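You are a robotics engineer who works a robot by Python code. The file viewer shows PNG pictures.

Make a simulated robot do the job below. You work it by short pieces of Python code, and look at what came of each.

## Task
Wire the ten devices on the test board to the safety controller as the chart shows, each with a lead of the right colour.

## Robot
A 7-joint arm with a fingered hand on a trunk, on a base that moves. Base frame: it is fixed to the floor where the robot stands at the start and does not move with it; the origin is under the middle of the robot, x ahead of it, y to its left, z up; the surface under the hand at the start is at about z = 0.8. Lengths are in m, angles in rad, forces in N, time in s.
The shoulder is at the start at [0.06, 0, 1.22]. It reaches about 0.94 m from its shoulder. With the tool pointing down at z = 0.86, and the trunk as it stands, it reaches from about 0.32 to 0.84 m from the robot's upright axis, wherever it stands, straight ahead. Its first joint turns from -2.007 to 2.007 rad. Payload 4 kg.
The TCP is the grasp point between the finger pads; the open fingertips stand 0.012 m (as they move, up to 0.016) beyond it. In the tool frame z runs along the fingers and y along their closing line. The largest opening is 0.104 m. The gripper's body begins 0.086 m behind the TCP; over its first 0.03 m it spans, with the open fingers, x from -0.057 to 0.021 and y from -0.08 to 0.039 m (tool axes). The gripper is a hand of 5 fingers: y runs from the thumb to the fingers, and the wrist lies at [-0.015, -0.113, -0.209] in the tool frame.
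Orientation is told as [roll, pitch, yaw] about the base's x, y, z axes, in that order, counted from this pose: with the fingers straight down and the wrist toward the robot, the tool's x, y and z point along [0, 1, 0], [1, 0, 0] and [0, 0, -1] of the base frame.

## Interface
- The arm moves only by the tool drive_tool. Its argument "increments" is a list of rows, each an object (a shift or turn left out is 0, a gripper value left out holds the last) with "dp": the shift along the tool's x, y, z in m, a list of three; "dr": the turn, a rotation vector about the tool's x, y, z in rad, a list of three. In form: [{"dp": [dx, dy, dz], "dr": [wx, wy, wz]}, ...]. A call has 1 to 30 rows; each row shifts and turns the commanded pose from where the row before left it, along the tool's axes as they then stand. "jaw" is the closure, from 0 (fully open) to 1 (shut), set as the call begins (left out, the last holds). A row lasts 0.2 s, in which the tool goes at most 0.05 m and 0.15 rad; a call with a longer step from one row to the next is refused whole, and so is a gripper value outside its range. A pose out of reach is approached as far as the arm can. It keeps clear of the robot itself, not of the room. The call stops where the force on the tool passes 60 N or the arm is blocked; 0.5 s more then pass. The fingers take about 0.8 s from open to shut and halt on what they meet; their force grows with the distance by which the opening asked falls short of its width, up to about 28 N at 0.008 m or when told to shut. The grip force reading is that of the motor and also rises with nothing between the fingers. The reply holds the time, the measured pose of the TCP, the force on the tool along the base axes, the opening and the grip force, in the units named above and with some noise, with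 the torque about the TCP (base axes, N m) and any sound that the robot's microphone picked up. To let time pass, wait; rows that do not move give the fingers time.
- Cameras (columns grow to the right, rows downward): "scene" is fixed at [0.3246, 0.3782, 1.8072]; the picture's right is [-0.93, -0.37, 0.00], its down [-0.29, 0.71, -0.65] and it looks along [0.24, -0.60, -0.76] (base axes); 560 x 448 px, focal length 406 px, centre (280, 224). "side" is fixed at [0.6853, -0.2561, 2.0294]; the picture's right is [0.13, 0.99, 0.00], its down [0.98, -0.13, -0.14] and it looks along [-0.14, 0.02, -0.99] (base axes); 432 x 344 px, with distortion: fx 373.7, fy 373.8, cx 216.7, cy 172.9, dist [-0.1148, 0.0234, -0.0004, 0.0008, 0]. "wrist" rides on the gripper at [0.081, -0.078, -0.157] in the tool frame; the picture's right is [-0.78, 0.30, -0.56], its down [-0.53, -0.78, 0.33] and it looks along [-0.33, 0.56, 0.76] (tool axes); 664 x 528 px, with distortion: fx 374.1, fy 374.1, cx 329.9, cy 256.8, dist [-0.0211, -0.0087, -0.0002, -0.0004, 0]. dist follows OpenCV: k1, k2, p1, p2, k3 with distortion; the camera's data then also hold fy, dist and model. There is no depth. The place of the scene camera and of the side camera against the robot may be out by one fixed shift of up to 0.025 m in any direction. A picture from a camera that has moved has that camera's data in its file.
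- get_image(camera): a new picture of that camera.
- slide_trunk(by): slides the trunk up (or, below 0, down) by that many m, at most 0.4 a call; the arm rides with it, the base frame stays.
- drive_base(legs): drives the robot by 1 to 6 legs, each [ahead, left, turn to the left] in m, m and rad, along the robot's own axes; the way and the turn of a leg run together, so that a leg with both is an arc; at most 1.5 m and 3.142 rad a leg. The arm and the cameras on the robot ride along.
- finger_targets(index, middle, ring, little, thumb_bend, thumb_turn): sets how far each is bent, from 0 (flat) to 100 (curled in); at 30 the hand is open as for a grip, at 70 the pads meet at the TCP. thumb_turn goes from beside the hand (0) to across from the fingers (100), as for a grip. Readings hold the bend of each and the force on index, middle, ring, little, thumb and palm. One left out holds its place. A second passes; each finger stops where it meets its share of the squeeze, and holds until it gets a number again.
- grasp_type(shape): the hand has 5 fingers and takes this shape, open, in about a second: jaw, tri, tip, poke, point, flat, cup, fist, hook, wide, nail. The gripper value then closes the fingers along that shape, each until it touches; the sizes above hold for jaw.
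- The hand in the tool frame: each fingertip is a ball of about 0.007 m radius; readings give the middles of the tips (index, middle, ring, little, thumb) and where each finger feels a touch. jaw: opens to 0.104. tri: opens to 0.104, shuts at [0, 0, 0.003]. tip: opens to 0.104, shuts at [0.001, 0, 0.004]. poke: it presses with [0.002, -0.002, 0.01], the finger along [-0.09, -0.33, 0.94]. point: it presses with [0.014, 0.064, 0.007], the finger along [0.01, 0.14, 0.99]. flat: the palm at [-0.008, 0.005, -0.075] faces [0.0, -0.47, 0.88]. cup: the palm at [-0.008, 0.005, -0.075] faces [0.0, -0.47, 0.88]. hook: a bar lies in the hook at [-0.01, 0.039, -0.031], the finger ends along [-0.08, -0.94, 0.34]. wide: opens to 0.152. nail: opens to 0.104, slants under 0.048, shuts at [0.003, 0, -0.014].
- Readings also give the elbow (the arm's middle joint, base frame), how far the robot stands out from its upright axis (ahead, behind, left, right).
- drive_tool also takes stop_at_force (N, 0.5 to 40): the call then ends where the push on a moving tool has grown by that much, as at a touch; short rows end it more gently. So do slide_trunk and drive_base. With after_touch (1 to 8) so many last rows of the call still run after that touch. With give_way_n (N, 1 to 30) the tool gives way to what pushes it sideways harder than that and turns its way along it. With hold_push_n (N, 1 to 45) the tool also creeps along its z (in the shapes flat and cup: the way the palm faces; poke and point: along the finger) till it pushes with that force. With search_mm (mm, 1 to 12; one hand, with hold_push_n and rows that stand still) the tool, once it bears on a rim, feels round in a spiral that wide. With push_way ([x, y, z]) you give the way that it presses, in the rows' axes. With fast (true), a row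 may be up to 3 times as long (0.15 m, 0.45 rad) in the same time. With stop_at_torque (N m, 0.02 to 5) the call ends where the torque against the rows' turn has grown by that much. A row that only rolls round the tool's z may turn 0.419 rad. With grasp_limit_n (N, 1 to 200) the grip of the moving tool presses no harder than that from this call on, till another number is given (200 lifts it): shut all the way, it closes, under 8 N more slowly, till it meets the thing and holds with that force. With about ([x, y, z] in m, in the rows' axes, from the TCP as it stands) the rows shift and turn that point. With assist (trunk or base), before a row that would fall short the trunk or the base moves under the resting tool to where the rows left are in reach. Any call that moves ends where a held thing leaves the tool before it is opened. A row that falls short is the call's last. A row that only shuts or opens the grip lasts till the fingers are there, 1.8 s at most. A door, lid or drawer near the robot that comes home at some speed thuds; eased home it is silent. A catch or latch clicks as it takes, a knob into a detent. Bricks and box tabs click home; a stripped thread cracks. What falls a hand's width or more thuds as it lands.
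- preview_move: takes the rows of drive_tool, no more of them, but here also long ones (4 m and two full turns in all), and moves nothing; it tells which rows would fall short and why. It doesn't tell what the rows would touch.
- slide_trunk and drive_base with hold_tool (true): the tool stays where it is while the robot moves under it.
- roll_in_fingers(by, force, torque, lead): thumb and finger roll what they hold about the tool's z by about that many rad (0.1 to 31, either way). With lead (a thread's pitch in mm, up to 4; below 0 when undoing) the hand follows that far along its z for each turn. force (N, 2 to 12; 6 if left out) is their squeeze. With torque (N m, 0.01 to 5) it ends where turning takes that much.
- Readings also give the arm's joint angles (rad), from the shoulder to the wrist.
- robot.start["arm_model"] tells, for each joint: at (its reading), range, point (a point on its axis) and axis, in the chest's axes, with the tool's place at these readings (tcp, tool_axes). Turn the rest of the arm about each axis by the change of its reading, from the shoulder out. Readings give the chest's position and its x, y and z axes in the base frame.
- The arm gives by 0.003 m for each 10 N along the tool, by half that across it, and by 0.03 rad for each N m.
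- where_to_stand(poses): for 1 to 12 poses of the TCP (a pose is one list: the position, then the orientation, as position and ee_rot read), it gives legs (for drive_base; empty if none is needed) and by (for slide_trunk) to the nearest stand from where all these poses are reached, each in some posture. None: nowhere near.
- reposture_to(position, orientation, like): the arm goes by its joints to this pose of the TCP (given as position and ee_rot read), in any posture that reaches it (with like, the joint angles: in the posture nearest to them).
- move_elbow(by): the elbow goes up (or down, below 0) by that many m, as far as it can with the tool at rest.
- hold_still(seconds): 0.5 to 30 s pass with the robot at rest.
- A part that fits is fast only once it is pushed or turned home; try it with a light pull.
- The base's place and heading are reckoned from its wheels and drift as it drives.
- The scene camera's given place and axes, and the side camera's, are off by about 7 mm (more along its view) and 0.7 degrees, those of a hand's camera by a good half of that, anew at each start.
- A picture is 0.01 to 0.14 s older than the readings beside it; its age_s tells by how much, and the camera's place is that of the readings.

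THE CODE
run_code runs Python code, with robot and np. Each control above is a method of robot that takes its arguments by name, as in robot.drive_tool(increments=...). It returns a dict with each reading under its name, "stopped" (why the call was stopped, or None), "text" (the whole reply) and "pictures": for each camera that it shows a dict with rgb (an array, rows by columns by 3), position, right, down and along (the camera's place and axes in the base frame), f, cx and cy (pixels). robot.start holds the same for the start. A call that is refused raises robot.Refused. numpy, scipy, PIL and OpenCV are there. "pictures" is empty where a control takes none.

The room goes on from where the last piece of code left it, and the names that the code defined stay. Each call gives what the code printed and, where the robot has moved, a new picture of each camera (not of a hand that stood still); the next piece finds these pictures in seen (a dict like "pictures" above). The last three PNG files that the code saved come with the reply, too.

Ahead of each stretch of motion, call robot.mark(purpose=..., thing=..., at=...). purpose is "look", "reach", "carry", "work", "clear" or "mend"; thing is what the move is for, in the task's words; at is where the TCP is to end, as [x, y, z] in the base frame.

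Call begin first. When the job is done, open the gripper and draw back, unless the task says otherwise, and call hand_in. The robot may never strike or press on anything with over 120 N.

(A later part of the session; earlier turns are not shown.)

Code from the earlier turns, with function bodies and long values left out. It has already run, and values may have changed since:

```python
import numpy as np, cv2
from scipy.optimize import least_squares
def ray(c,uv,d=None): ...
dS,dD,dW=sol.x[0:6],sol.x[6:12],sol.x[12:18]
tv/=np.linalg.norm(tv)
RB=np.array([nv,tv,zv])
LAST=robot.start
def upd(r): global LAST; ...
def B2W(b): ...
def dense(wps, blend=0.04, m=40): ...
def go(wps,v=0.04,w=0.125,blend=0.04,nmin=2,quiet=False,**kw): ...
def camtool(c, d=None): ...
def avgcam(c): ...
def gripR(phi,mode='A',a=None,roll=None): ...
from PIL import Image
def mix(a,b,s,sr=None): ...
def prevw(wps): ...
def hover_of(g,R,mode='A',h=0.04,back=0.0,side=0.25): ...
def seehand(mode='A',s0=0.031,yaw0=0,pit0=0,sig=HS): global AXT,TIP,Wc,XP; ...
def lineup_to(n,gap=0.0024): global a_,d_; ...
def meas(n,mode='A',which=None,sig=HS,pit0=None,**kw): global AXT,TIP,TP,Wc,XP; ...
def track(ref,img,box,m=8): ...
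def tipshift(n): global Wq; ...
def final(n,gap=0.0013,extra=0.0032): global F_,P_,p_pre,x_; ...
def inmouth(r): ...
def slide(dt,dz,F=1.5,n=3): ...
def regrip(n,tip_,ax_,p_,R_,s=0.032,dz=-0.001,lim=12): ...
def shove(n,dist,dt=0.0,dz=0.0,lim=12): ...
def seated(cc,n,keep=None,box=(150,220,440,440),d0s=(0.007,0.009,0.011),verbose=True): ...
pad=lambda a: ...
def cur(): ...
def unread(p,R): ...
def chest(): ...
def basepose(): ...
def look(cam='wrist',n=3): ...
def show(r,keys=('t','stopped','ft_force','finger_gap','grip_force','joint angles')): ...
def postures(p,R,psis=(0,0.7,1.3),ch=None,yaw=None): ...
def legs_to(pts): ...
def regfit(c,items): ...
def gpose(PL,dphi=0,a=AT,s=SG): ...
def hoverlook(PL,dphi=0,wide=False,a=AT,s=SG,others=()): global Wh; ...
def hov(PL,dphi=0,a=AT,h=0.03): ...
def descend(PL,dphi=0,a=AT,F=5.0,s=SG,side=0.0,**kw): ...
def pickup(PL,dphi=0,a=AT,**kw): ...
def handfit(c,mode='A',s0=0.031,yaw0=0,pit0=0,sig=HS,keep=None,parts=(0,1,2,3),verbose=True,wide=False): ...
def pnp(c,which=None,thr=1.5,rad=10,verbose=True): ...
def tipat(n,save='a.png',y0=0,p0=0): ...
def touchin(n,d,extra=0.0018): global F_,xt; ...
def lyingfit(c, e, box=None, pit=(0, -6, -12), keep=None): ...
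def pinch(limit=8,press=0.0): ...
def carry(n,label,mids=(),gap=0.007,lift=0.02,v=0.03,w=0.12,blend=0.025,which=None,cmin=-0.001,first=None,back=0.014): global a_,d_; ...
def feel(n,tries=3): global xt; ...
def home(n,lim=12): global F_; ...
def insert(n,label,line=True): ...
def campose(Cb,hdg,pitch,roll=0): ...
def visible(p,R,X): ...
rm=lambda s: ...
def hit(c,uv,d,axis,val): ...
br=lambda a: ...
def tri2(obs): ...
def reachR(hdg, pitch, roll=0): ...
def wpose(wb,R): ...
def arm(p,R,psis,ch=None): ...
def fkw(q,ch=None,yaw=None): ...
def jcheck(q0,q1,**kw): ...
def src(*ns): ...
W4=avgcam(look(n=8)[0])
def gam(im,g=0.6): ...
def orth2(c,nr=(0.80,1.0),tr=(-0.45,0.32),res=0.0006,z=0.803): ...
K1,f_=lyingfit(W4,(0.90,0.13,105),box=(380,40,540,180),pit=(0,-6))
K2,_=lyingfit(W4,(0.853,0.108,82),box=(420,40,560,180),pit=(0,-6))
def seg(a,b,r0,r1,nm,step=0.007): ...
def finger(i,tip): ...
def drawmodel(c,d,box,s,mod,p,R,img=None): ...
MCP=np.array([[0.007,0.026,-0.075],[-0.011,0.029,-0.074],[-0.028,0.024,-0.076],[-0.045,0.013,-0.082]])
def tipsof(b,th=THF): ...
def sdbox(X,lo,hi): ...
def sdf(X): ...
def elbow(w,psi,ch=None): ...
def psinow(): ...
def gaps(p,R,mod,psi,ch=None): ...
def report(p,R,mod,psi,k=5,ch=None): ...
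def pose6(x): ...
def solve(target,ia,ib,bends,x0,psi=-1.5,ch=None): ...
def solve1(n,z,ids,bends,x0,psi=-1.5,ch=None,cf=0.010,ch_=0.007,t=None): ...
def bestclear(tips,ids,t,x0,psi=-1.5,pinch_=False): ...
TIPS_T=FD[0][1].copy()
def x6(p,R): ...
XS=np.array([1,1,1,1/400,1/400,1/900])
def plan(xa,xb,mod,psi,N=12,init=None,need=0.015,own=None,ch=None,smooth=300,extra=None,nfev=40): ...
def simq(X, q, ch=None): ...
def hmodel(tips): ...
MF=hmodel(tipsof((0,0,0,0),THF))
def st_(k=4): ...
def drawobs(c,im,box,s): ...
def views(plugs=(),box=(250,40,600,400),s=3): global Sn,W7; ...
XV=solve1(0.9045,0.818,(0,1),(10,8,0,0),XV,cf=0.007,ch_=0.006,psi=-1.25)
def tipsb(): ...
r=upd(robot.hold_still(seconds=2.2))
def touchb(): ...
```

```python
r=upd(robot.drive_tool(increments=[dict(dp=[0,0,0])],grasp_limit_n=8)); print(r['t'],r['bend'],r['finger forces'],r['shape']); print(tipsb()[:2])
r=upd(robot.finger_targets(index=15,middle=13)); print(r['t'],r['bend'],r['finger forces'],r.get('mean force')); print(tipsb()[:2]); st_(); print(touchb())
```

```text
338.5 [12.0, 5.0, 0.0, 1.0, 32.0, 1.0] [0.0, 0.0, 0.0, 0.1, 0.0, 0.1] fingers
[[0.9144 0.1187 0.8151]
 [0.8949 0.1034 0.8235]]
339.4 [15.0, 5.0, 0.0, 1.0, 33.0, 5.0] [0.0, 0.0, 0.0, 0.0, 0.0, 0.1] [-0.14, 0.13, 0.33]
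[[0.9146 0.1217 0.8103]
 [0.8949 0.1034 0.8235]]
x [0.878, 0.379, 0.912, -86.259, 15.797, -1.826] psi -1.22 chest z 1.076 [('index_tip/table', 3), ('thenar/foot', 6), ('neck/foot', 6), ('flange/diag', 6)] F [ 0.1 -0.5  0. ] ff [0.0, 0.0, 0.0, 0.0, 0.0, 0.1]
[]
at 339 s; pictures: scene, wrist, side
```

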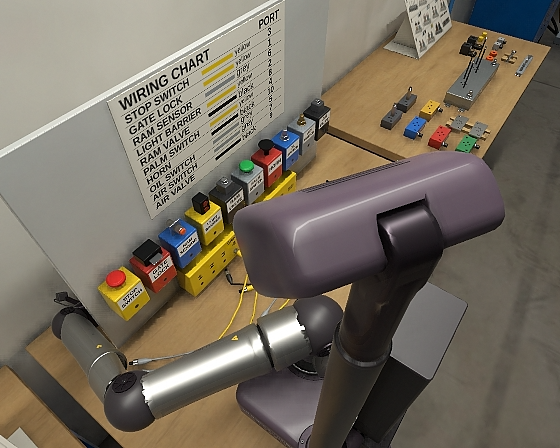

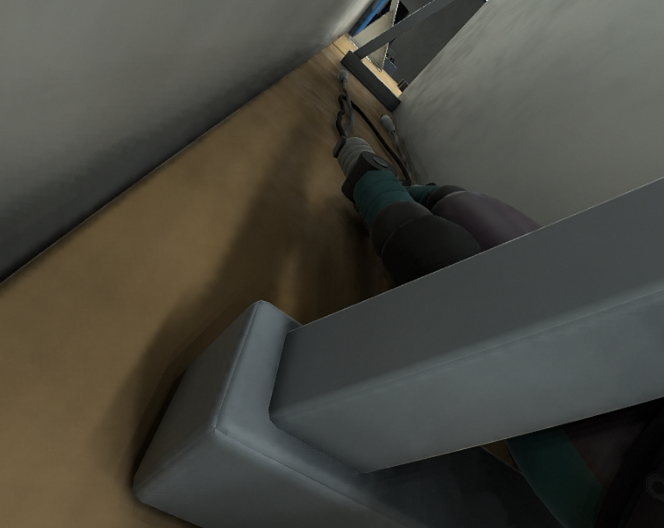

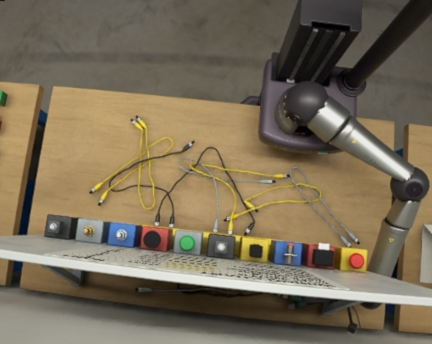

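```python
print(LAST['text'])
r=upd(robot.finger_targets(middle=20)); print(r['t'],r['bend'],r['finger forces'],r.get('mean force'),r['grip_force']); print(tipsb()[:2]); st_(); print(touchb())
```

```text
t: 339.4
position: [0.9187, -0.0386, 0.7708]
ee_rot: [-0.039, -0.439, -1.743]
ft_force: [0.0, -0.5, 0.0]
mean force: [-0.14, 0.13, 0.33]
moment: [0.01, 0.01, 0.0]
finger_gap: 0.0407
grip_force: 0.1
shape: fingers
bend: [15.0, 5.0, 0.0, 1.0, 33.0, 5.0]
finger forces: [0.0, 0.0, 0.0, 0.0, 0.0, 0.1]
fingertips: [[0.01, 0.078, -0.0074], [-0.0112, 0.0988, -0.0114], [-0.0337, 0.0976, -0.0239], [-0.0551, 0.074, -0.0336], [0.0414, 0.057, -0.0467]]
joint angles: [-1.018, 1.63, -1.138, 1.127, 0.274, 1.271, 1.854]
elbow: [0.6435, 0.2566, 1.0563]
trunk travel left (down, up): [-0.655, 0.335]
robot x, y, heading: [0.3341, 0.0287, -0.249]
stands out: [0.642, 0.276, 0.371, 0.276]
chest position: [0.3347, 0.0281, 1.0761]
chest axes: [[0.9703, -0.2417, -0.0016], [0.2417, 0.9703, -0.002], [0.0021, 0.0015, 1.0]]
stops so far: 1
341.1 [15.0, 10.0, 0.0, 0.0, 33.0, 5.0] [0.0, 1.8, 0.1, 0.0, 0.0, 0.0] [-0.42, -0.34, 0.78] 0.9
[[0.9143 0.1216 0.812 ]
 [0.894  0.1091 0.8152]]
x [0.879, 0.38, 0.913, -86.256, 15.855, -1.665] psi -1.22 chest z 1.076 [('index_tip/table', 5), ('thenar/foot', 6), ('flange/diag', 6), ('neck/foot', 7)] F [-0.1 -0.5  1.2] ff [0.0, 1.8, 0.1, 0.0, 0.0, 0.0]
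[None, [0.8984, 0.1086, 0.8116], None, None, None]
at 341 s; pictures: scene, wrist, side
```

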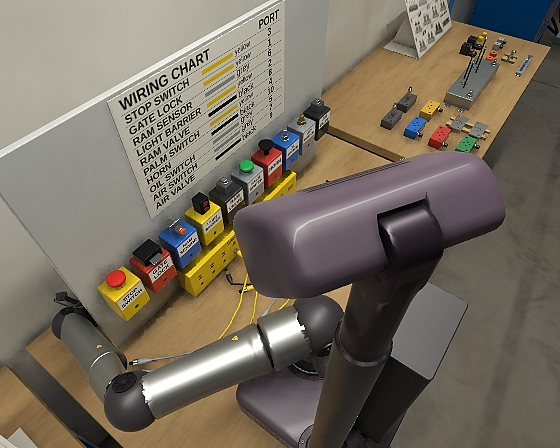

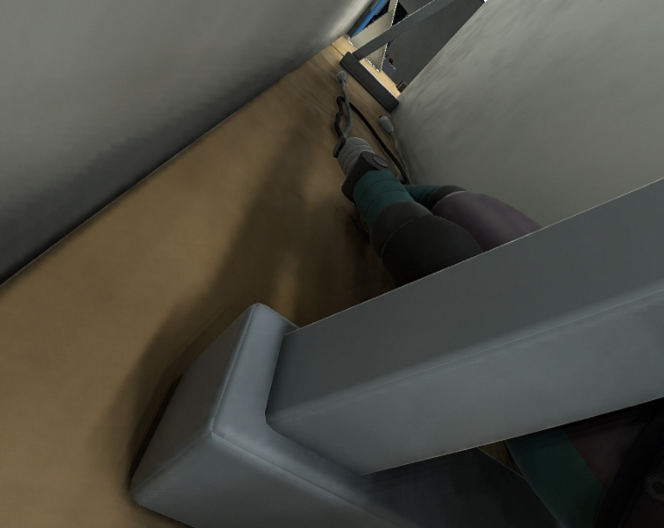

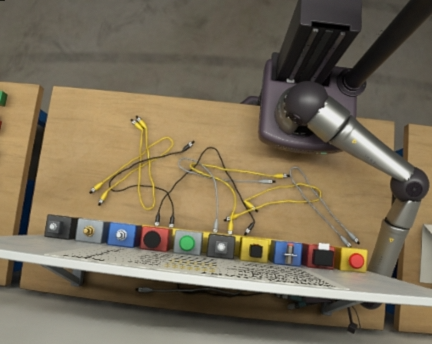

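```python
r=upd(robot.finger_targets(index=19)); print(r['t'],r['bend'],r['finger forces'],r.get('mean force'),r['grip_force']); print(tipsb()[:2]); st_(); print(touchb())
```

```text
342.1 [17.0, 10.0, 0.0, 0.0, 33.0, 5.0] [0.1, 1.9, 0.1, 0.0, 0.1, 0.0] [-0.68, -0.78, 1.75] 1.3
[[0.9122 0.1249 0.809 ]
 [0.8939 0.1094 0.8154]]
x [0.879, 0.38, 0.913, -86.43, 15.625, -1.825] psi -1.22 chest z 1.076 [('index_tip/table', 2), ('thenar/foot', 6), ('flange/diag', 6), ('neck/foot', 7)] F [-0.9 -1.6  1.9] ff [0.1, 1.9, 0.1, 0.0, 0.1, 0.0]
[None, [0.8975, 0.1099, 0.8124], None, None, None]
at 342 s; pictures: scene, wrist, side
```

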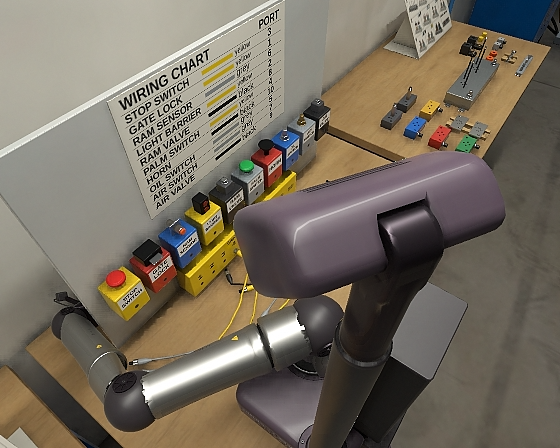

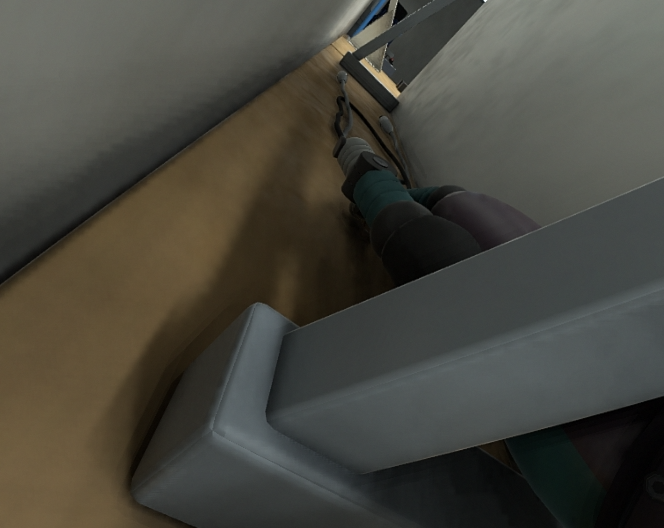

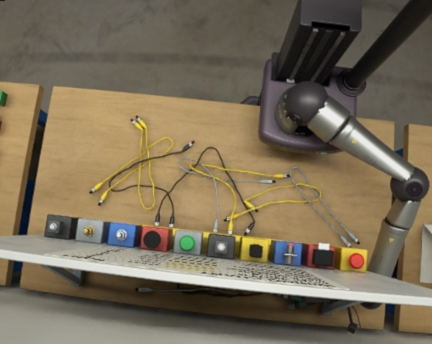

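```python
TN=np.array(LAST['fingertips']); MN=hmodel(TN); xa=x6(*cur()); A0=tipsb()
def dragpose(t,x0,n=None,tips=None,A=None,wz=(1e3,5e3),psi=-1.3,wn=3e2,verbose=True):
    tips=TN if tips is None else tips; A=A0 if A is None else A; m=hmodel(tips); own=np.isin(m[2],['index_tip','middle_tip'])
    def res(x):
        p,R=pose6(x); a=(p+tips[:2]@R.T)@RB.T; G,nm=gaps(p,R,m,psi); G[0,:len(own)][own]=1; G[0]+=0.008
        return np.r_[(a[1,1]-t)*5e3,0 if n is None else (a[1,0]-n)*wn,(a[:,2]-A[:2,2])*np.array(wz),np.maximum(0,0.013-G).max(1)**1.5*1e4,(x-x0)*XS*30]
    s=least_squares(res,x0,x_scale=[.01,.01,.01,3,3,5]); p,R=pose6(s.x); a=(p+tips[:2]@R.T)@RB.T
    if verbose: print(s.x.round(3).tolist(),a.round(3).tolist(),[r_ for r_ in report(p,R,m,psi,7) if 'tip/table' not in r_[0]][:4])
    return s.x
x=xa; DP=[]
for t in np.arange(0.12,0.215,0.0125): x=dragpose(t,x,n=0.894); DP.append(x)
```

```text
[0.866, 0.382, 0.932, -83.761, 19.912, -3.392] [[0.909, 0.137, 0.81], [0.892, 0.12, 0.815]] [('forearm/board', 11), ('thenar/foot', 11), ('palm/diag', 12), ('flange/diag', 13)]
[0.86, 0.388, 0.944, -81.557, 22.515, -7.375] [[0.909, 0.151, 0.809], [0.894, 0.132, 0.815]] [('palm/diag', 12), ('thenar/foot', 12), ('flange/board', 13), ('thenar/diag', 13)]
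[0.861, 0.388, 0.968, -81.198, 28.1, -16.774] [[0.904, 0.165, 0.808], [0.891, 0.145, 0.815]] [('thenar/diag', 11), ('palm/diag', 11), ('flange/board', 11), ('thenar/foot', 15)]
[0.863, 0.382, 0.994, -80.757, 35.013, -29.942] [[0.897, 0.179, 0.808], [0.888, 0.157, 0.815]] [('thenar/diag', 10), ('palm/diag', 10), ('flange/board', 11), ('forearm/board', 11)]
[0.864, 0.384, 1.007, -80.493, 38.501, -33.397] [[0.894, 0.193, 0.808], [0.887, 0.17, 0.815]] [('palm/diag', 10), ('thenar/diag', 10), ('thumb/diag', 10), ('flange/board', 10)]
[0.866, 0.381, 1.024, -82.517, 43.139, -34.412] [[0.887, 0.205, 0.81], [0.879, 0.182, 0.815]] [('thumb/diag', 9), ('palm/diag', 9), ('thumb/foot', 10), ('flange/board', 10)]
[0.867, 0.38, 1.036, -84.748, 46.79, -31.244] [[0.881, 0.217, 0.812], [0.871, 0.195, 0.815]] [('thumb/diag', 9), ('thumb/foot', 9), ('forearm/board', 9), ('flange/board', 9)]
[0.865, 0.378, 1.048, -85.441, 50.339, -27.84] [[0.878, 0.23, 0.814], [0.867, 0.207, 0.815]] [('thumb/foot', 7), ('forearm/board', 7), ('flange/board', 7), ('thumb/diag', 7)]
at 342 s; pictures: none, as the robot has not moved
```

```python
W7=avgcam(look(n=6)[0]); WA=W7
r=go([pose6(x) for x in DP[:2]],v=0.004,w=0.03,blend=0.006,stop_at_force=6); print(r['bend'],r['grip_force']); print(tipsb()[:2]); st_(); print(touchb())
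views((K1,K2),box=(280,40,480,300),s=4)
```

```text
rows 10 err mm [-1.1 -0.5  1.3] deg 0.24
TCP(board) [0.885  0.2159 0.782 ] {'t': 345.3, 'stopped': None, 'ft_force': [-0.2, -0.8, 2.3], 'finger_gap': 0.0414, 'grip_force': 1.6, 'joint angles': [-1.075, 1.525, -1.1, 1.234, 0.291, 1.182, 1.686]}
[19.0, 11.0, 0.0, 0.0, 33.0, 5.0] 1.6
[[0.9087 0.151  0.8083]
 [0.8918 0.1325 0.8158]]
x [0.858, 0.388, 0.945, -81.45, 22.356, -7.182] psi -1.15 chest z 1.073 [('index_tip/table', 1), ('middle_tip/table', 9), ('flange/board', 11), ('palm/diag', 13)] F [ 0.  -0.8  2.3] ff [0.9, 1.9, 0.1, 0.0, 0.0, 0.0]
[[0.9031, 0.1492, 0.8094], [0.8963, 0.1338, 0.8123], None, None, None]
at 345 s; pictures: scene, wrist, side, a.png, b.png
```

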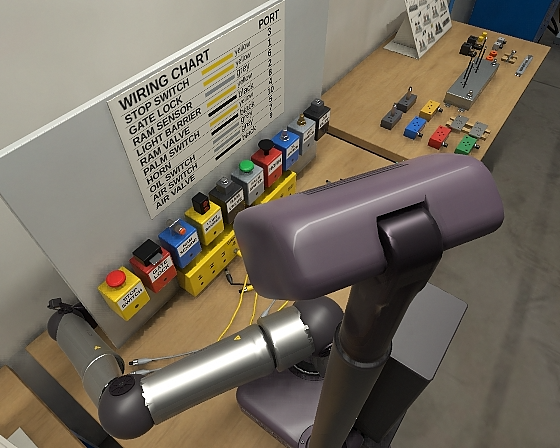

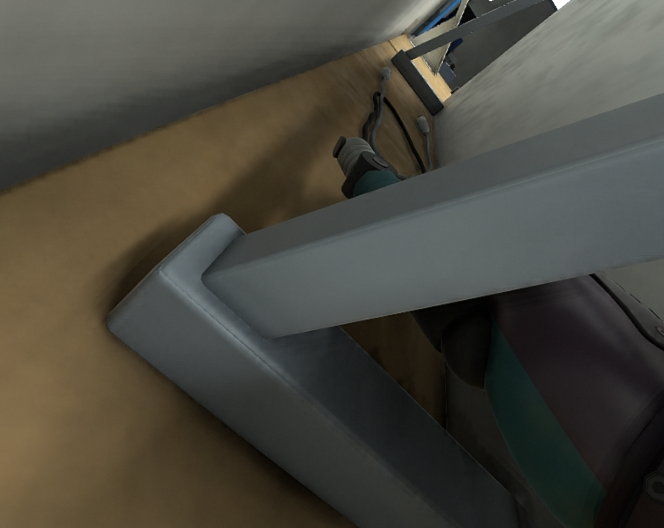

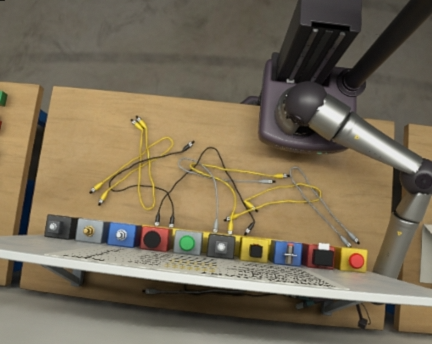

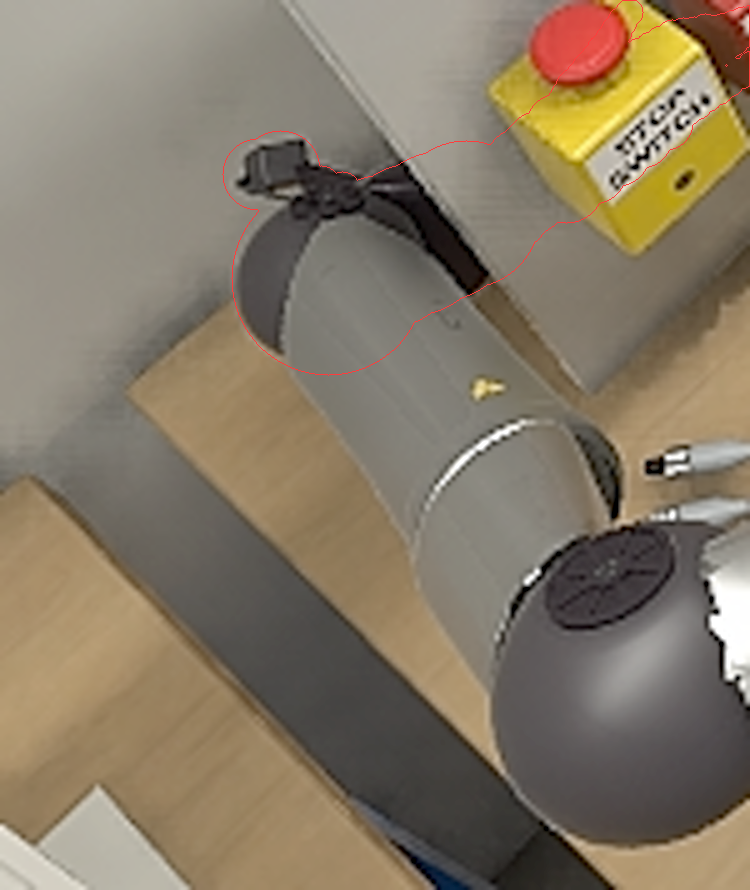

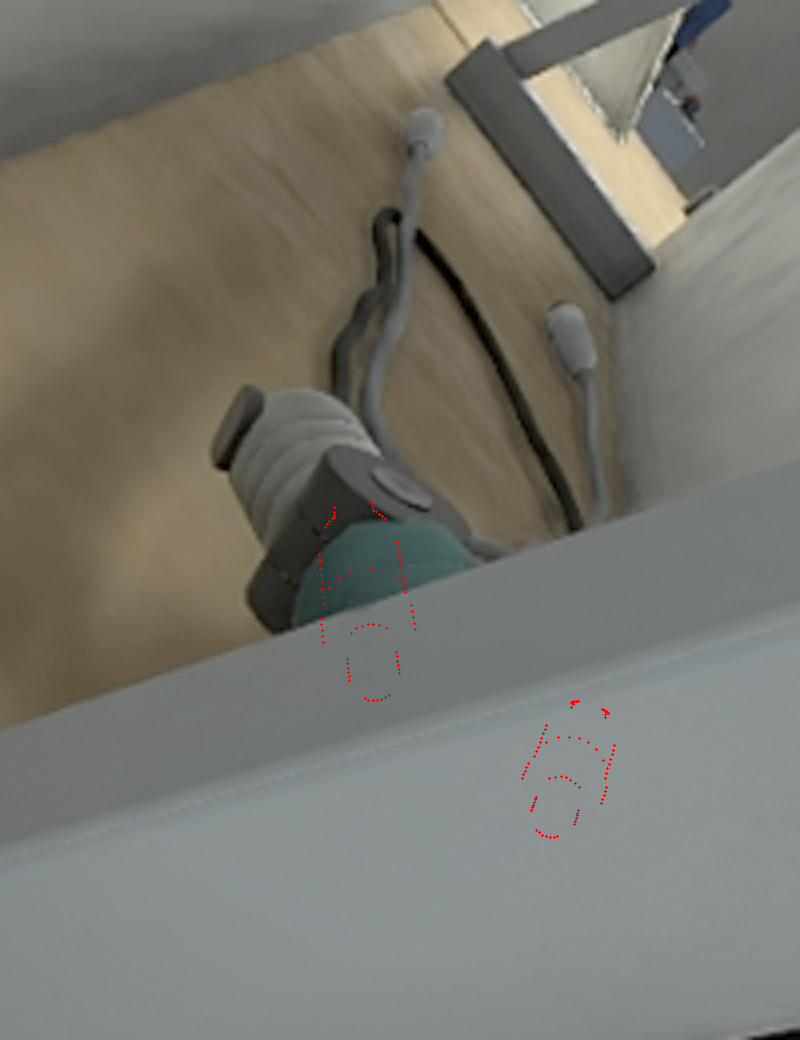

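```python
CMC=np.array([0.004,-0.024,-0.094])
MT=hmodel(TIPS_T)
def pinchat(n,t,x0=None,psi=-1.2,line=None,m=None,tips=None,dz=0.0,verbose=True):
    m=MT if m is None else m; tips=TIPS_T if tips is None else tips; own=np.isin(m[2],['index_tip','thumb'])
    x0=np.array([0.868,0.382,0.96,-97,27,45.]) if x0 is None else x0
    def res(x):
        p,R=pose6(x); a=(p+tips[[4,0]]@R.T)@RB.T; G,nm=gaps(p,R,m,psi); G[0,:len(own)][own]=1; G[0]+=0.009; d=a[0]-a[1]
        return np.r_[(a.mean(0)-[n,t,0.8085+dz])*5e3,d[2]*1.5e3,0 if line is None else (np.degrees(np.arctan2(d[1],d[0]))-line)*0.3,np.maximum(0,0.014-G).max(1)**1.5*1e4]
    s=least_squares(res,x0,x_scale=[.01,.01,.01,3,3,5]); p,R=pose6(s.x); a=(p+tips[[4,0]]@R.T)@RB.T; d=a[0]-a[1]
    if verbose: print((n,t),s.x.round(3).tolist(),'at',a.mean(0).round(3),'dz %.0f'%(d[2]*1e3),'line %.0f'%np.degrees(np.arctan2(d[1],d[0])),[r_ for r_ in report(p,R,m,psi,8) if r_[0] not in('thumb/table','index_tip/table')][:4])
    return s.x
for t in (0.175,0.19,0.205):
    for n in (0.885,0.90,0.915,0.93): pinchat(n,t)
p,R=cur(); Image.fromarray(drawmodel(W4,dW,(280,100,664,528),2,MT,W4['ap'],W4['aR'])).save('c.png')
```

```text
(0.885, 0.175) [0.919, 0.391, 0.913, -115.592, 11.451, 38.788] at [0.886 0.176 0.809] dz -12 line 39 [('palm/board', 2), ('flange/diag', 2), ('neck/diag', 3), ('little/board', 4)]
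(0.9, 0.175) [0.89, 0.384, 0.93, -106.657, 18.693, 46.25] at [0.9   0.175 0.809] dz -6 line 45 [('palm/board', 2), ('flange/diag', 5), ('little/board', 5), ('palm/foot', 6)]
(0.915, 0.175) [0.873, 0.379, 0.931, -98.294, 19.361, 46.918] at [0.915 0.175 0.809] dz -6 line 53 [('mount/diag', 7), ('flange/diag', 7), ('palm/board', 8), ('forearm/board', 8)]
(0.93, 0.175) [0.865, 0.378, 0.924, -92.227, 17.833, 49.177] at [0.93  0.175 0.809] dz -6 line 58 [('palm/foot', 6), ('forearm/board', 6), ('flange/diag', 8), ('cam/diag', 9)]
(0.885, 0.19) [0.92, 0.392, 0.935, -118.437, 18.665, 41.538] at [0.885 0.19  0.809] dz -7 line 36 [('palm/board', 2), ('little_tip/foot', 3), ('palm/foot', 3), ('neck/diag', 4)]
(0.9, 0.19) [0.897, 0.39, 0.944, -108.6, 21.606, 42.409] at [0.9   0.19  0.809] dz -5 line 45 [('palm/board', 4), ('flange/diag', 6), ('neck/diag', 6), ('palm/foot', 8)]
(0.915, 0.19) [0.87, 0.381, 0.949, -97.704, 24.456, 46.333] at [0.915 0.19  0.809] dz -3 line 54 [('palm/board', 7), ('flange/diag', 9), ('mount/diag', 9), ('forearm/board', 10)]
(0.93, 0.19) [0.862, 0.381, 0.94, -91.316, 22.498, 48.458] at [0.93  0.19  0.809] dz -3 line 60 [('palm/foot', 8), ('forearm/board', 9), ('flange/diag', 10), ('neck/diag', 12)]
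(0.885, 0.205) [0.92, 0.389, 0.962, -119.577, 25.216, 36.208] at [0.885 0.205 0.809] dz -5 line 38 [('palm/board', 2), ('neck/diag', 3), ('palm/diag', 3), ('little_tip/foot', 4)]
(0.9, 0.205) [0.897, 0.389, 0.965, -109.096, 27.14, 38.796] at [0.9   0.205 0.809] dz -3 line 47 [('palm/board', 4), ('neck/diag', 6), ('palm/diag', 6), ('little_tip/foot', 6)]
(0.915, 0.205) [0.873, 0.385, 0.963, -97.493, 27.48, 41.635] at [0.915 0.205 0.809] dz -2 line 57 [('palm/board', 8), ('flange/diag', 10), ('palm/diag', 10), ('little_tip/foot', 10)]
(0.93, 0.205) [0.856, 0.383, 0.954, -88.851, 26.168, 46.54] at [0.93  0.205 0.809] dz -2 line 63 [('palm/foot', 10), ('forearm/board', 11), ('flange/board', 11), ('palm/diag', 12)]
at 345 s; pictures: c.png
```

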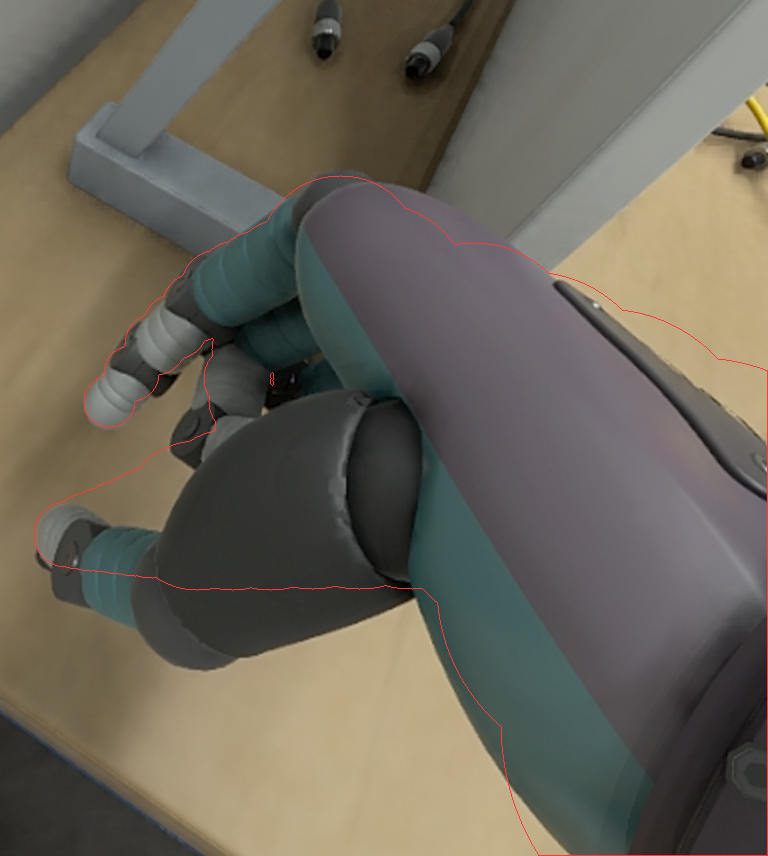

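```python
ct=camtool(W4)
def onx(u,x):
    o,v=ray(ct,u,dW); return (o+v*(x-o[0])/v[0]).round(4)
print('thumb mcp',onx((377,412),0.002),'ip',onx((317,383),0.004),'cmc',onx((470,345),0.004),'middle dip',onx((376,316),-0.004),'pip',onx((398,287),-0.009))
print(onx((377,412),0.008))
```

```text
thumb mcp [ 0.002  -0.042  -0.0534] ip [ 0.004  -0.0299 -0.0127] cmc [ 0.004  -0.0251 -0.089 ] middle dip [-0.004   0.0029 -0.0306] pip [-0.009   0.0202 -0.0347]
[ 0.008  -0.0445 -0.0609]
at 345 s; pictures: none, as the robot has not moved
```

```python
_hm2=hmodel
def tmodel(tips):
    X,r_,nm=_hm2(tips); k=~np.isin(nm,['thumb','thenar']); t=tips[4]; dy=t[1]+0.0192
    mc=np.array([0.001,-0.042+0.45*dy,-0.052]); ip=np.array([0.001,-0.030+0.8*dy,-0.017])
    S=seg(CMC,mc,0.014,0.0125,'thenar')+seg(mc,ip,0.0115,0.009,'thumbp')+seg(ip,t,0.008,0.007,'thumb')
    for i,nm_ in ((1,'middle'),(2,'ring'),(3,'little')):
        if tips[i][2]<-0.035:
            dip=tips[i]+[0,0.005,0.016]; pip=tips[i]+[-0.001,0.025,0.012]; k&=~np.isin(nm,[nm_,nm_+'_tip'])
            S+=seg(MCP[i],pip,0.010,0.009,nm_)+seg(pip,dip,0.009,0.008,nm_)+seg(dip,tips[i],0.008,0.007,nm_)
    return np.vstack([X[k],[s[0] for s in S]]),np.r_[r_[k],[s[1] for s in S]],np.r_[nm[k],[s[2] for s in S]]
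MT=tmodel(TIPS_T); Image.fromarray(drawmodel(W4,dW,(280,100,664,528),2,MT,W4['ap'],W4['aR'])).save('c.png')
for n,t in ((0.90,0.18),(0.908,0.19),(0.915,0.195),(0.925,0.20)): XP_=pinchat(n,t)
TC=TIPS_T.copy(); TC[0,1]=0.0135; TC[4,1]=-0.0145; MC=tmodel(TC)
XP_=pinchat(0.91,0.19); XO=x6(gripR(14,'A',26)@np.zeros(3)+B2W((0.875,0.42,0.885)),gripR(14,'A',26)); print(XO)
for init in ([XP_,XP_+[-0.005,0.02,0.015,3,0,0],[0.85,0.45,0.97,-90,18,45],[0.81,0.50,1.0,-78,24,45],XO],[XP_,XP_+[-0.005,0.02,0.01,3,0,10],[0.84,0.45,0.95,-92,10,65],[0.81,0.50,0.97,-85,14,65],XO],[XP_,XP_+[-0.005,0.02,0.02,3,0,-10],[0.85,0.45,0.97,-88,12,15],[0.82,0.50,0.99,-80,18,15],XO]):
    P2=plan(XP_,XO,MC,-1.3,init=init,nfev=80,N=10)
```

```text
(0.9, 0.18) [0.894, 0.387, 0.933, -107.343, 18.651, 43.855] at [0.9   0.18  0.809] dz -7 line 46 [('palm/board', 3), ('flange/diag', 5), ('palm/foot', 6), ('little/board', 7)]
(0.908, 0.19) [0.887, 0.388, 0.945, -103.934, 22.622, 44.564] at [0.908 0.19  0.809] dz -4 line 49 [('palm/board', 7), ('flange/diag', 7), ('palm/foot', 8), ('neck/diag', 8)]
(0.915, 0.195) [0.871, 0.38, 0.958, -98.053, 27.216, 46.086] at [0.915 0.195 0.809] dz -1 line 54 [('palm/board', 7), ('flange/diag', 7), ('mount/diag', 7), ('forearm/board', 9)]
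(0.925, 0.2) [0.856, 0.381, 0.953, -91.205, 26.808, 49.352] at [0.925 0.2   0.809] dz -1 line 60 [('thenar/diag', 6), ('cam/diag', 6), ('thumbp/diag', 7), ('thenar/foot', 8)]
(0.91, 0.19) [0.881, 0.386, 0.946, -102.009, 23.256, 45.114] at [0.91  0.19  0.809] dz -4 line 51 [('palm/board', 6), ('flange/diag', 8), ('palm/foot', 8), ('neck/diag', 9)]
[  0.74603417   0.50252236   1.06777761 -53.98257162  36.20197502
  33.7615762 ]
cost 596.1
[0.881, 0.386, 0.946, -102.009, 23.256, 45.114] [('thumb/table', 0), ('index_tip/table', 3), ('palm/board', 6)]
[0.871, 0.391, 0.94, -96.283, 18.878, 50.487] [('palm/diag', 11), ('neck/diag', 11), ('flange/diag', 11)]
[0.864, 0.39, 0.933, -92.556, 16.06, 45.675] [('thumb/table', 10), ('palm/diag', 12), ('palm/board', 12)]
[0.861, 0.392, 0.934, -90.056, 12.567, 34.798] [('thumb/table', 10), ('palm/diag', 10), ('palm/board', 10)]
[0.86, 0.418, 0.949, -89.317, 10.592, 24.963] [('thenar/diag', 7), ('palm/board', 7), ('palm/diag', 7)]
[0.863, 0.469, 0.972, -91.029, 12.612, 27.623] [('palm/diag', 5), ('thumbp/diag', 5), ('thumb/diag', 6)]
[0.861, 0.507, 0.992, -89.488, 19.93, 31.802] [('index_tip/diag', 12), ('index/diag', 12), ('palm/board', 13)]
[0.846, 0.522, 1.01, -84.133, 26.01, 34.472] [('wrist/sign', 26), ('palm/board', 29), ('little/board', 31)]
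[0.819, 0.523, 1.029, -75.756, 30.482, 35.112] [('wrist/sign', 25), ('palm/board', 31), ('ring/board', 34)]
[0.784, 0.514, 1.048, -65.382, 33.647, 34.765] [('palm/board', 29), ('ring/board', 31), ('wrist/sign', 34)]
[0.746, 0.503, 1.068, -53.983, 36.202, 33.762] [('palm/board', 29), ('ring/board', 31), ('little/board', 36)]
cost 616.5
[0.881, 0.386, 0.946, -102.009, 23.256, 45.114] [('thumb/table', 0), ('index_tip/table', 3), ('palm/board', 6)]
[0.873, 0.395, 0.941, -97.524, 18.755, 52.525] [('palm/diag', 10), ('thenar/diag', 10), ('neck/diag', 11)]
[0.868, 0.393, 0.93, -95.292, 15.281, 52.54] [('palm/diag', 12), ('neck/diag', 12), ('palm/board', 13)]
[0.868, 0.393, 0.92, -93.753, 11.375, 45.82] [('palm/diag', 12), ('palm/board', 13), ('thumb/table', 13)]
[0.87, 0.404, 0.917, -93.286, 6.293, 34.231] [('palm/board', 9), ('palm/diag', 10), ('thenar/diag', 11)]
[0.871, 0.438, 0.93, -93.434, 3.41, 26.176] [('palm/board', 6), ('thenar/diag', 6), ('palm/diag', 7)]
[0.867, 0.49, 0.955, -91.946, 7.252, 26.838] [('palm/diag', 7), ('thumb/diag', 7), ('palm/board', 7)]
[0.851, 0.516, 0.979, -85.665, 16.354, 29.349] [('palm/board', 14), ('index_tip/diag', 14), ('index/diag', 14)]
[0.822, 0.522, 1.007, -76.669, 23.816, 33.116] [('palm/board', 23), ('little/board', 25), ('wrist/sign', 26)]
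[0.786, 0.515, 1.037, -65.811, 30.26, 34.436] [('palm/board', 26), ('ring/board', 29), ('little/board', 29)]
[0.746, 0.503, 1.068, -53.983, 36.202, 33.762] [('palm/board', 29), ('ring/board', 31), ('little/board', 36)]
cost 629.4
[0.881, 0.386, 0.946, -102.009, 23.256, 45.114] [('thumb/table', 0), ('index_tip/table', 3), ('palm/board', 6)]
[0.871, 0.391, 0.941, -95.895, 18.795, 47.776] [('palm/diag', 10), ('neck/diag', 10), ('flange/diag', 11)]
[0.864, 0.391, 0.936, -92.173, 15.614, 41.713] [('thumb/table', 10), ('palm/diag', 11), ('palm/board', 11)]
[0.862, 0.395, 0.935, -90.049, 12.031, 32.988] [('palm/diag', 9), ('palm/board', 10), ('thumb/table', 11)]
[0.861, 0.413, 0.943, -89.341, 9.666, 24.875] [('thenar/diag', 7), ('palm/board', 8), ('palm/diag', 8)]
[0.858, 0.447, 0.96, -89.606, 9.975, 26.548] [('palm/board', 5), ('thumbp/diag', 5), ('palm/diag', 5)]
[0.854, 0.489, 0.981, -87.658, 16.337, 29.87] [('palm/board', 8), ('index_tip/diag', 8), ('index/diag', 10)]
[0.842, 0.515, 1.0, -81.495, 23.222, 27.523] [('palm/board', 19), ('little/board', 22), ('index/diag', 27)]
[0.819, 0.521, 1.021, -73.588, 27.837, 27.309] [('wrist/sign', 27), ('palm/board', 28), ('little/board', 30)]
[0.785, 0.515, 1.044, -64.21, 31.991, 29.713] [('palm/board', 29), ('little/board', 31), ('ring/board', 32)]
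[0.746, 0.503, 1.068, -53.983, 36.202, 33.762] [('palm/board', 29), ('ring/board', 31), ('little/board', 36)]
at 345 s; pictures: c.png
```

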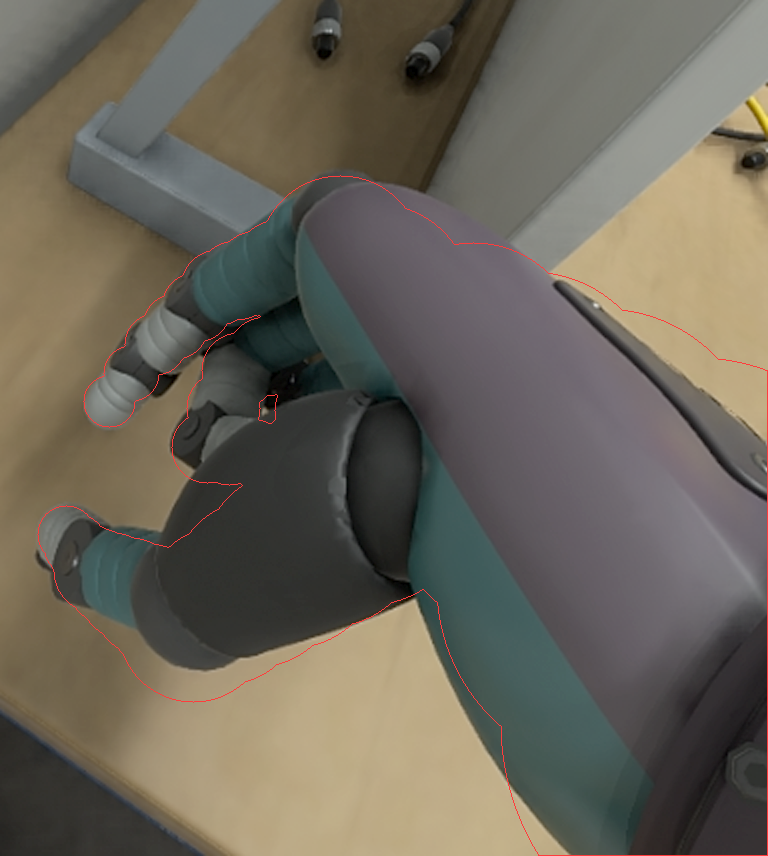

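```python
CHW,YW=chest(); TN=np.array(LAST['fingertips']); A0=tipsb(); A0[0,2]=0.8095; A0[1,2]=0.815
x=x6(*cur()); DP=[]
for t,n in ((0.145,0.895),(0.157,0.896),(0.169,0.896),(0.181,0.896),(0.19,0.896)): x=dragpose(t,x,n=n,wn=3e3,psi=-1.1,wz=(1.2e3,5e3)); DP.append(x)
for q_,s_ in simq(DP,np.array(LAST['joint angles'])): print('   ',q_.round(2),round(s_,2))
```

```text
[0.855, 0.396, 0.951, -80.038, 23.794, -6.31] [[0.911, 0.164, 0.808], [0.895, 0.145, 0.815]] [('thenar/diag', 8), ('flange/board', 10), ('palm/diag', 12), ('thenar/foot', 13)]
[0.859, 0.382, 0.992, -77.242, 34.467, -32.4] [[0.903, 0.18, 0.805], [0.896, 0.157, 0.815]] [('palm/diag', 9), ('thenar/diag', 9), ('forearm/board', 9), ('flange/board', 9)]
[0.859, 0.381, 1.007, -76.144, 38.535, -35.921] [[0.901, 0.193, 0.806], [0.896, 0.169, 0.815]] [('palm/diag', 7), ('thumb/diag', 8), ('flange/board', 8), ('forearm/board', 8)]
[0.855, 0.378, 1.021, -74.364, 42.489, -35.634] [[0.9, 0.205, 0.808], [0.896, 0.181, 0.815]] [('thumb/diag', 5), ('flange/board', 6), ('forearm/board', 6), ('palm/diag', 6)]
[0.853, 0.376, 1.031, -73.087, 45.117, -32.755] [[0.9, 0.214, 0.809], [0.895, 0.189, 0.815]] [('thumb/diag', 1), ('flange/board', 3), ('forearm/board', 3), ('palm/diag', 5)]
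    [-1.09  1.51 -1.1   1.23  0.3   1.17  1.69] -1.14
    [-1.03  1.33 -0.96  1.29  0.23  1.16  1.19] -0.94
    [-1.02  1.28 -0.93  1.3   0.23  1.15  1.1 ] -0.88
    [-1.01  1.23 -0.91  1.33  0.25  1.13  1.06] -0.84
    [-1.02  1.2  -0.9   1.35  0.27  1.1   1.06] -0.82
at 345 s; pictures: none, as the robot has not moved
```

```python
A0[0,2]=0.8105; x=x6(*cur()); DP=[]
for t,n in ((0.146,0.894),(0.158,0.895),(0.172,0.895)):
    x0=x.copy(); x0[5]=-12; x=dragpose(t,x0,n=n,wn=3e3,psi=-0.95,wz=(1.0e3,5e3)); DP.append(x)
wp=[cur()]+[pose6(x) for x in DP]
for p,R in dense(wp,0.006,m=3)[::2]: print(((p+TN[:2]@R.T)@RB.T).round(4).tolist(),[r_ for r_ in report(p,R,hmodel(TN),-0.95,5) if 'tip/table' not in r_[0]][:3])
```

```text
[0.856, 0.394, 0.956, -80.185, 25.144, -7.237] [[0.91, 0.165, 0.808], [0.894, 0.146, 0.815]] [('thenar/diag', 8), ('flange/board', 10), ('palm/diag', 11), ('thenar/foot', 15)]
[0.859, 0.383, 0.992, -77.344, 34.607, -34.198] [[0.901, 0.181, 0.805], [0.895, 0.158, 0.815]] [('forearm/board', 9), ('flange/board', 9), ('palm/diag', 9), ('thenar/diag', 10)]
[0.859, 0.382, 1.009, -76.432, 39.072, -35.396] [[0.9, 0.196, 0.807], [0.895, 0.172, 0.815]] [('palm/diag', 7), ('thumb/diag', 7), ('forearm/board', 8), ('flange/board', 8)]
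[[0.9087, 0.151, 0.8083], [0.8918, 0.1325, 0.8158]] [('flange/board', 11), ('forearm/board', 13), ('palm/diag', 13)]
[[0.9093, 0.1567, 0.8083], [0.8926, 0.1378, 0.8155]] [('flange/board', 11), ('thenar/diag', 11), ('palm/diag', 12)]
[[0.9099, 0.1627, 0.8083], [0.8935, 0.1436, 0.8153]] [('thenar/diag', 9), ('flange/board', 10), ('palm/diag', 12)]
[[0.9099, 0.1661, 0.8083], [0.8942, 0.1464, 0.8156]] [('thenar/diag', 8), ('flange/board', 9), ('palm/diag', 11)]
[[0.906, 0.1745, 0.8072], [0.8957, 0.1524, 0.8167]] [('flange/board', 8), ('thenar/diag', 8), ('palm/diag', 9)]
[[0.9019, 0.1812, 0.8054], [0.8951, 0.158, 0.8154]] [('flange/board', 9), ('forearm/board', 9), ('palm/diag', 9)]
[[0.9009, 0.187, 0.8056], [0.8948, 0.1634, 0.8152]] [('flange/board', 8), ('palm/diag', 9), ('forearm/board', 9)]
[[0.9003, 0.193, 0.8062], [0.8947, 0.1691, 0.8152]] [('palm/diag', 8), ('thumb/diag', 8), ('flange/board', 8)]
at 345 s; pictures: none, as the robot has not moved
```

```python
r=upd(robot.finger_targets(index=15)); print(r['bend'],r['finger forces']); print(tipsb()[:2],touchb())
TN=np.array(LAST['fingertips'])
for x in DP: p,R=pose6(x); print(((p+TN[:2]@R.T)@RB.T).round(4).tolist())
if LAST['finger forces'][1]>0.5:
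    r=go([pose6(x) for x in DP],v=0.005,w=0.05,blend=0.006,stop_at_force=6); print(r['bend'],r['grip_force']); print(tipsb()[:2]); st_(); print(touchb())
views((),box=(200,40,664,528),s=2)
```

```text
[17.0, 11.0, 0.0, 0.0, 33.0, 5.0] [1.4, 1.6, 0.0, 0.0, 0.1, 0.1]
[[0.911  0.149  0.8105]
 [0.8927 0.1325 0.8151]] [[0.9063, 0.147, 0.8103], [0.8966, 0.1338, 0.812], None, None, None]
[[0.9118, 0.1628, 0.8111], [0.8938, 0.1459, 0.815]]
[[0.9046, 0.1794, 0.8067], [0.8949, 0.158, 0.8152]]
[[0.9033, 0.1942, 0.808], [0.8946, 0.172, 0.8152]]
rows 18 err mm [ 0.4 -0.6  0.5] deg 0.13
TCP(board) [0.8505 0.2498 0.811 ] {'t': 350.9, 'stopped': None, 'ft_force': [-0.5, -0.9, 1.8], 'finger_gap': 0.0405, 'grip_force': 2.3, 'joint angles': [-1.014, 1.271, -0.918, 1.297, 0.223, 1.161, 1.119]}
[17.0, 11.0, 0.0, 0.0, 33.0, 5.0] 2.3
[[0.9038 0.1938 0.8082]
 [0.8934 0.1704 0.8156]]
x [0.86, 0.382, 1.009, -76.585, 39.057, -35.533] psi -0.86 chest z 1.073 [('index_tip/table', 1), ('palm/diag', 6), ('forearm/board', 6), ('thumb/diag', 6)] F [-0.3 -1.   1.8] ff [1.7, 2.8, 0.0, 0.0, 0.1, 0.0]
[[0.8987, 0.1902, 0.8083], [0.8967, 0.1732, 0.8124], None, None, None]
at 351 s; pictures: scene, wrist, side, a.png, b.png
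```

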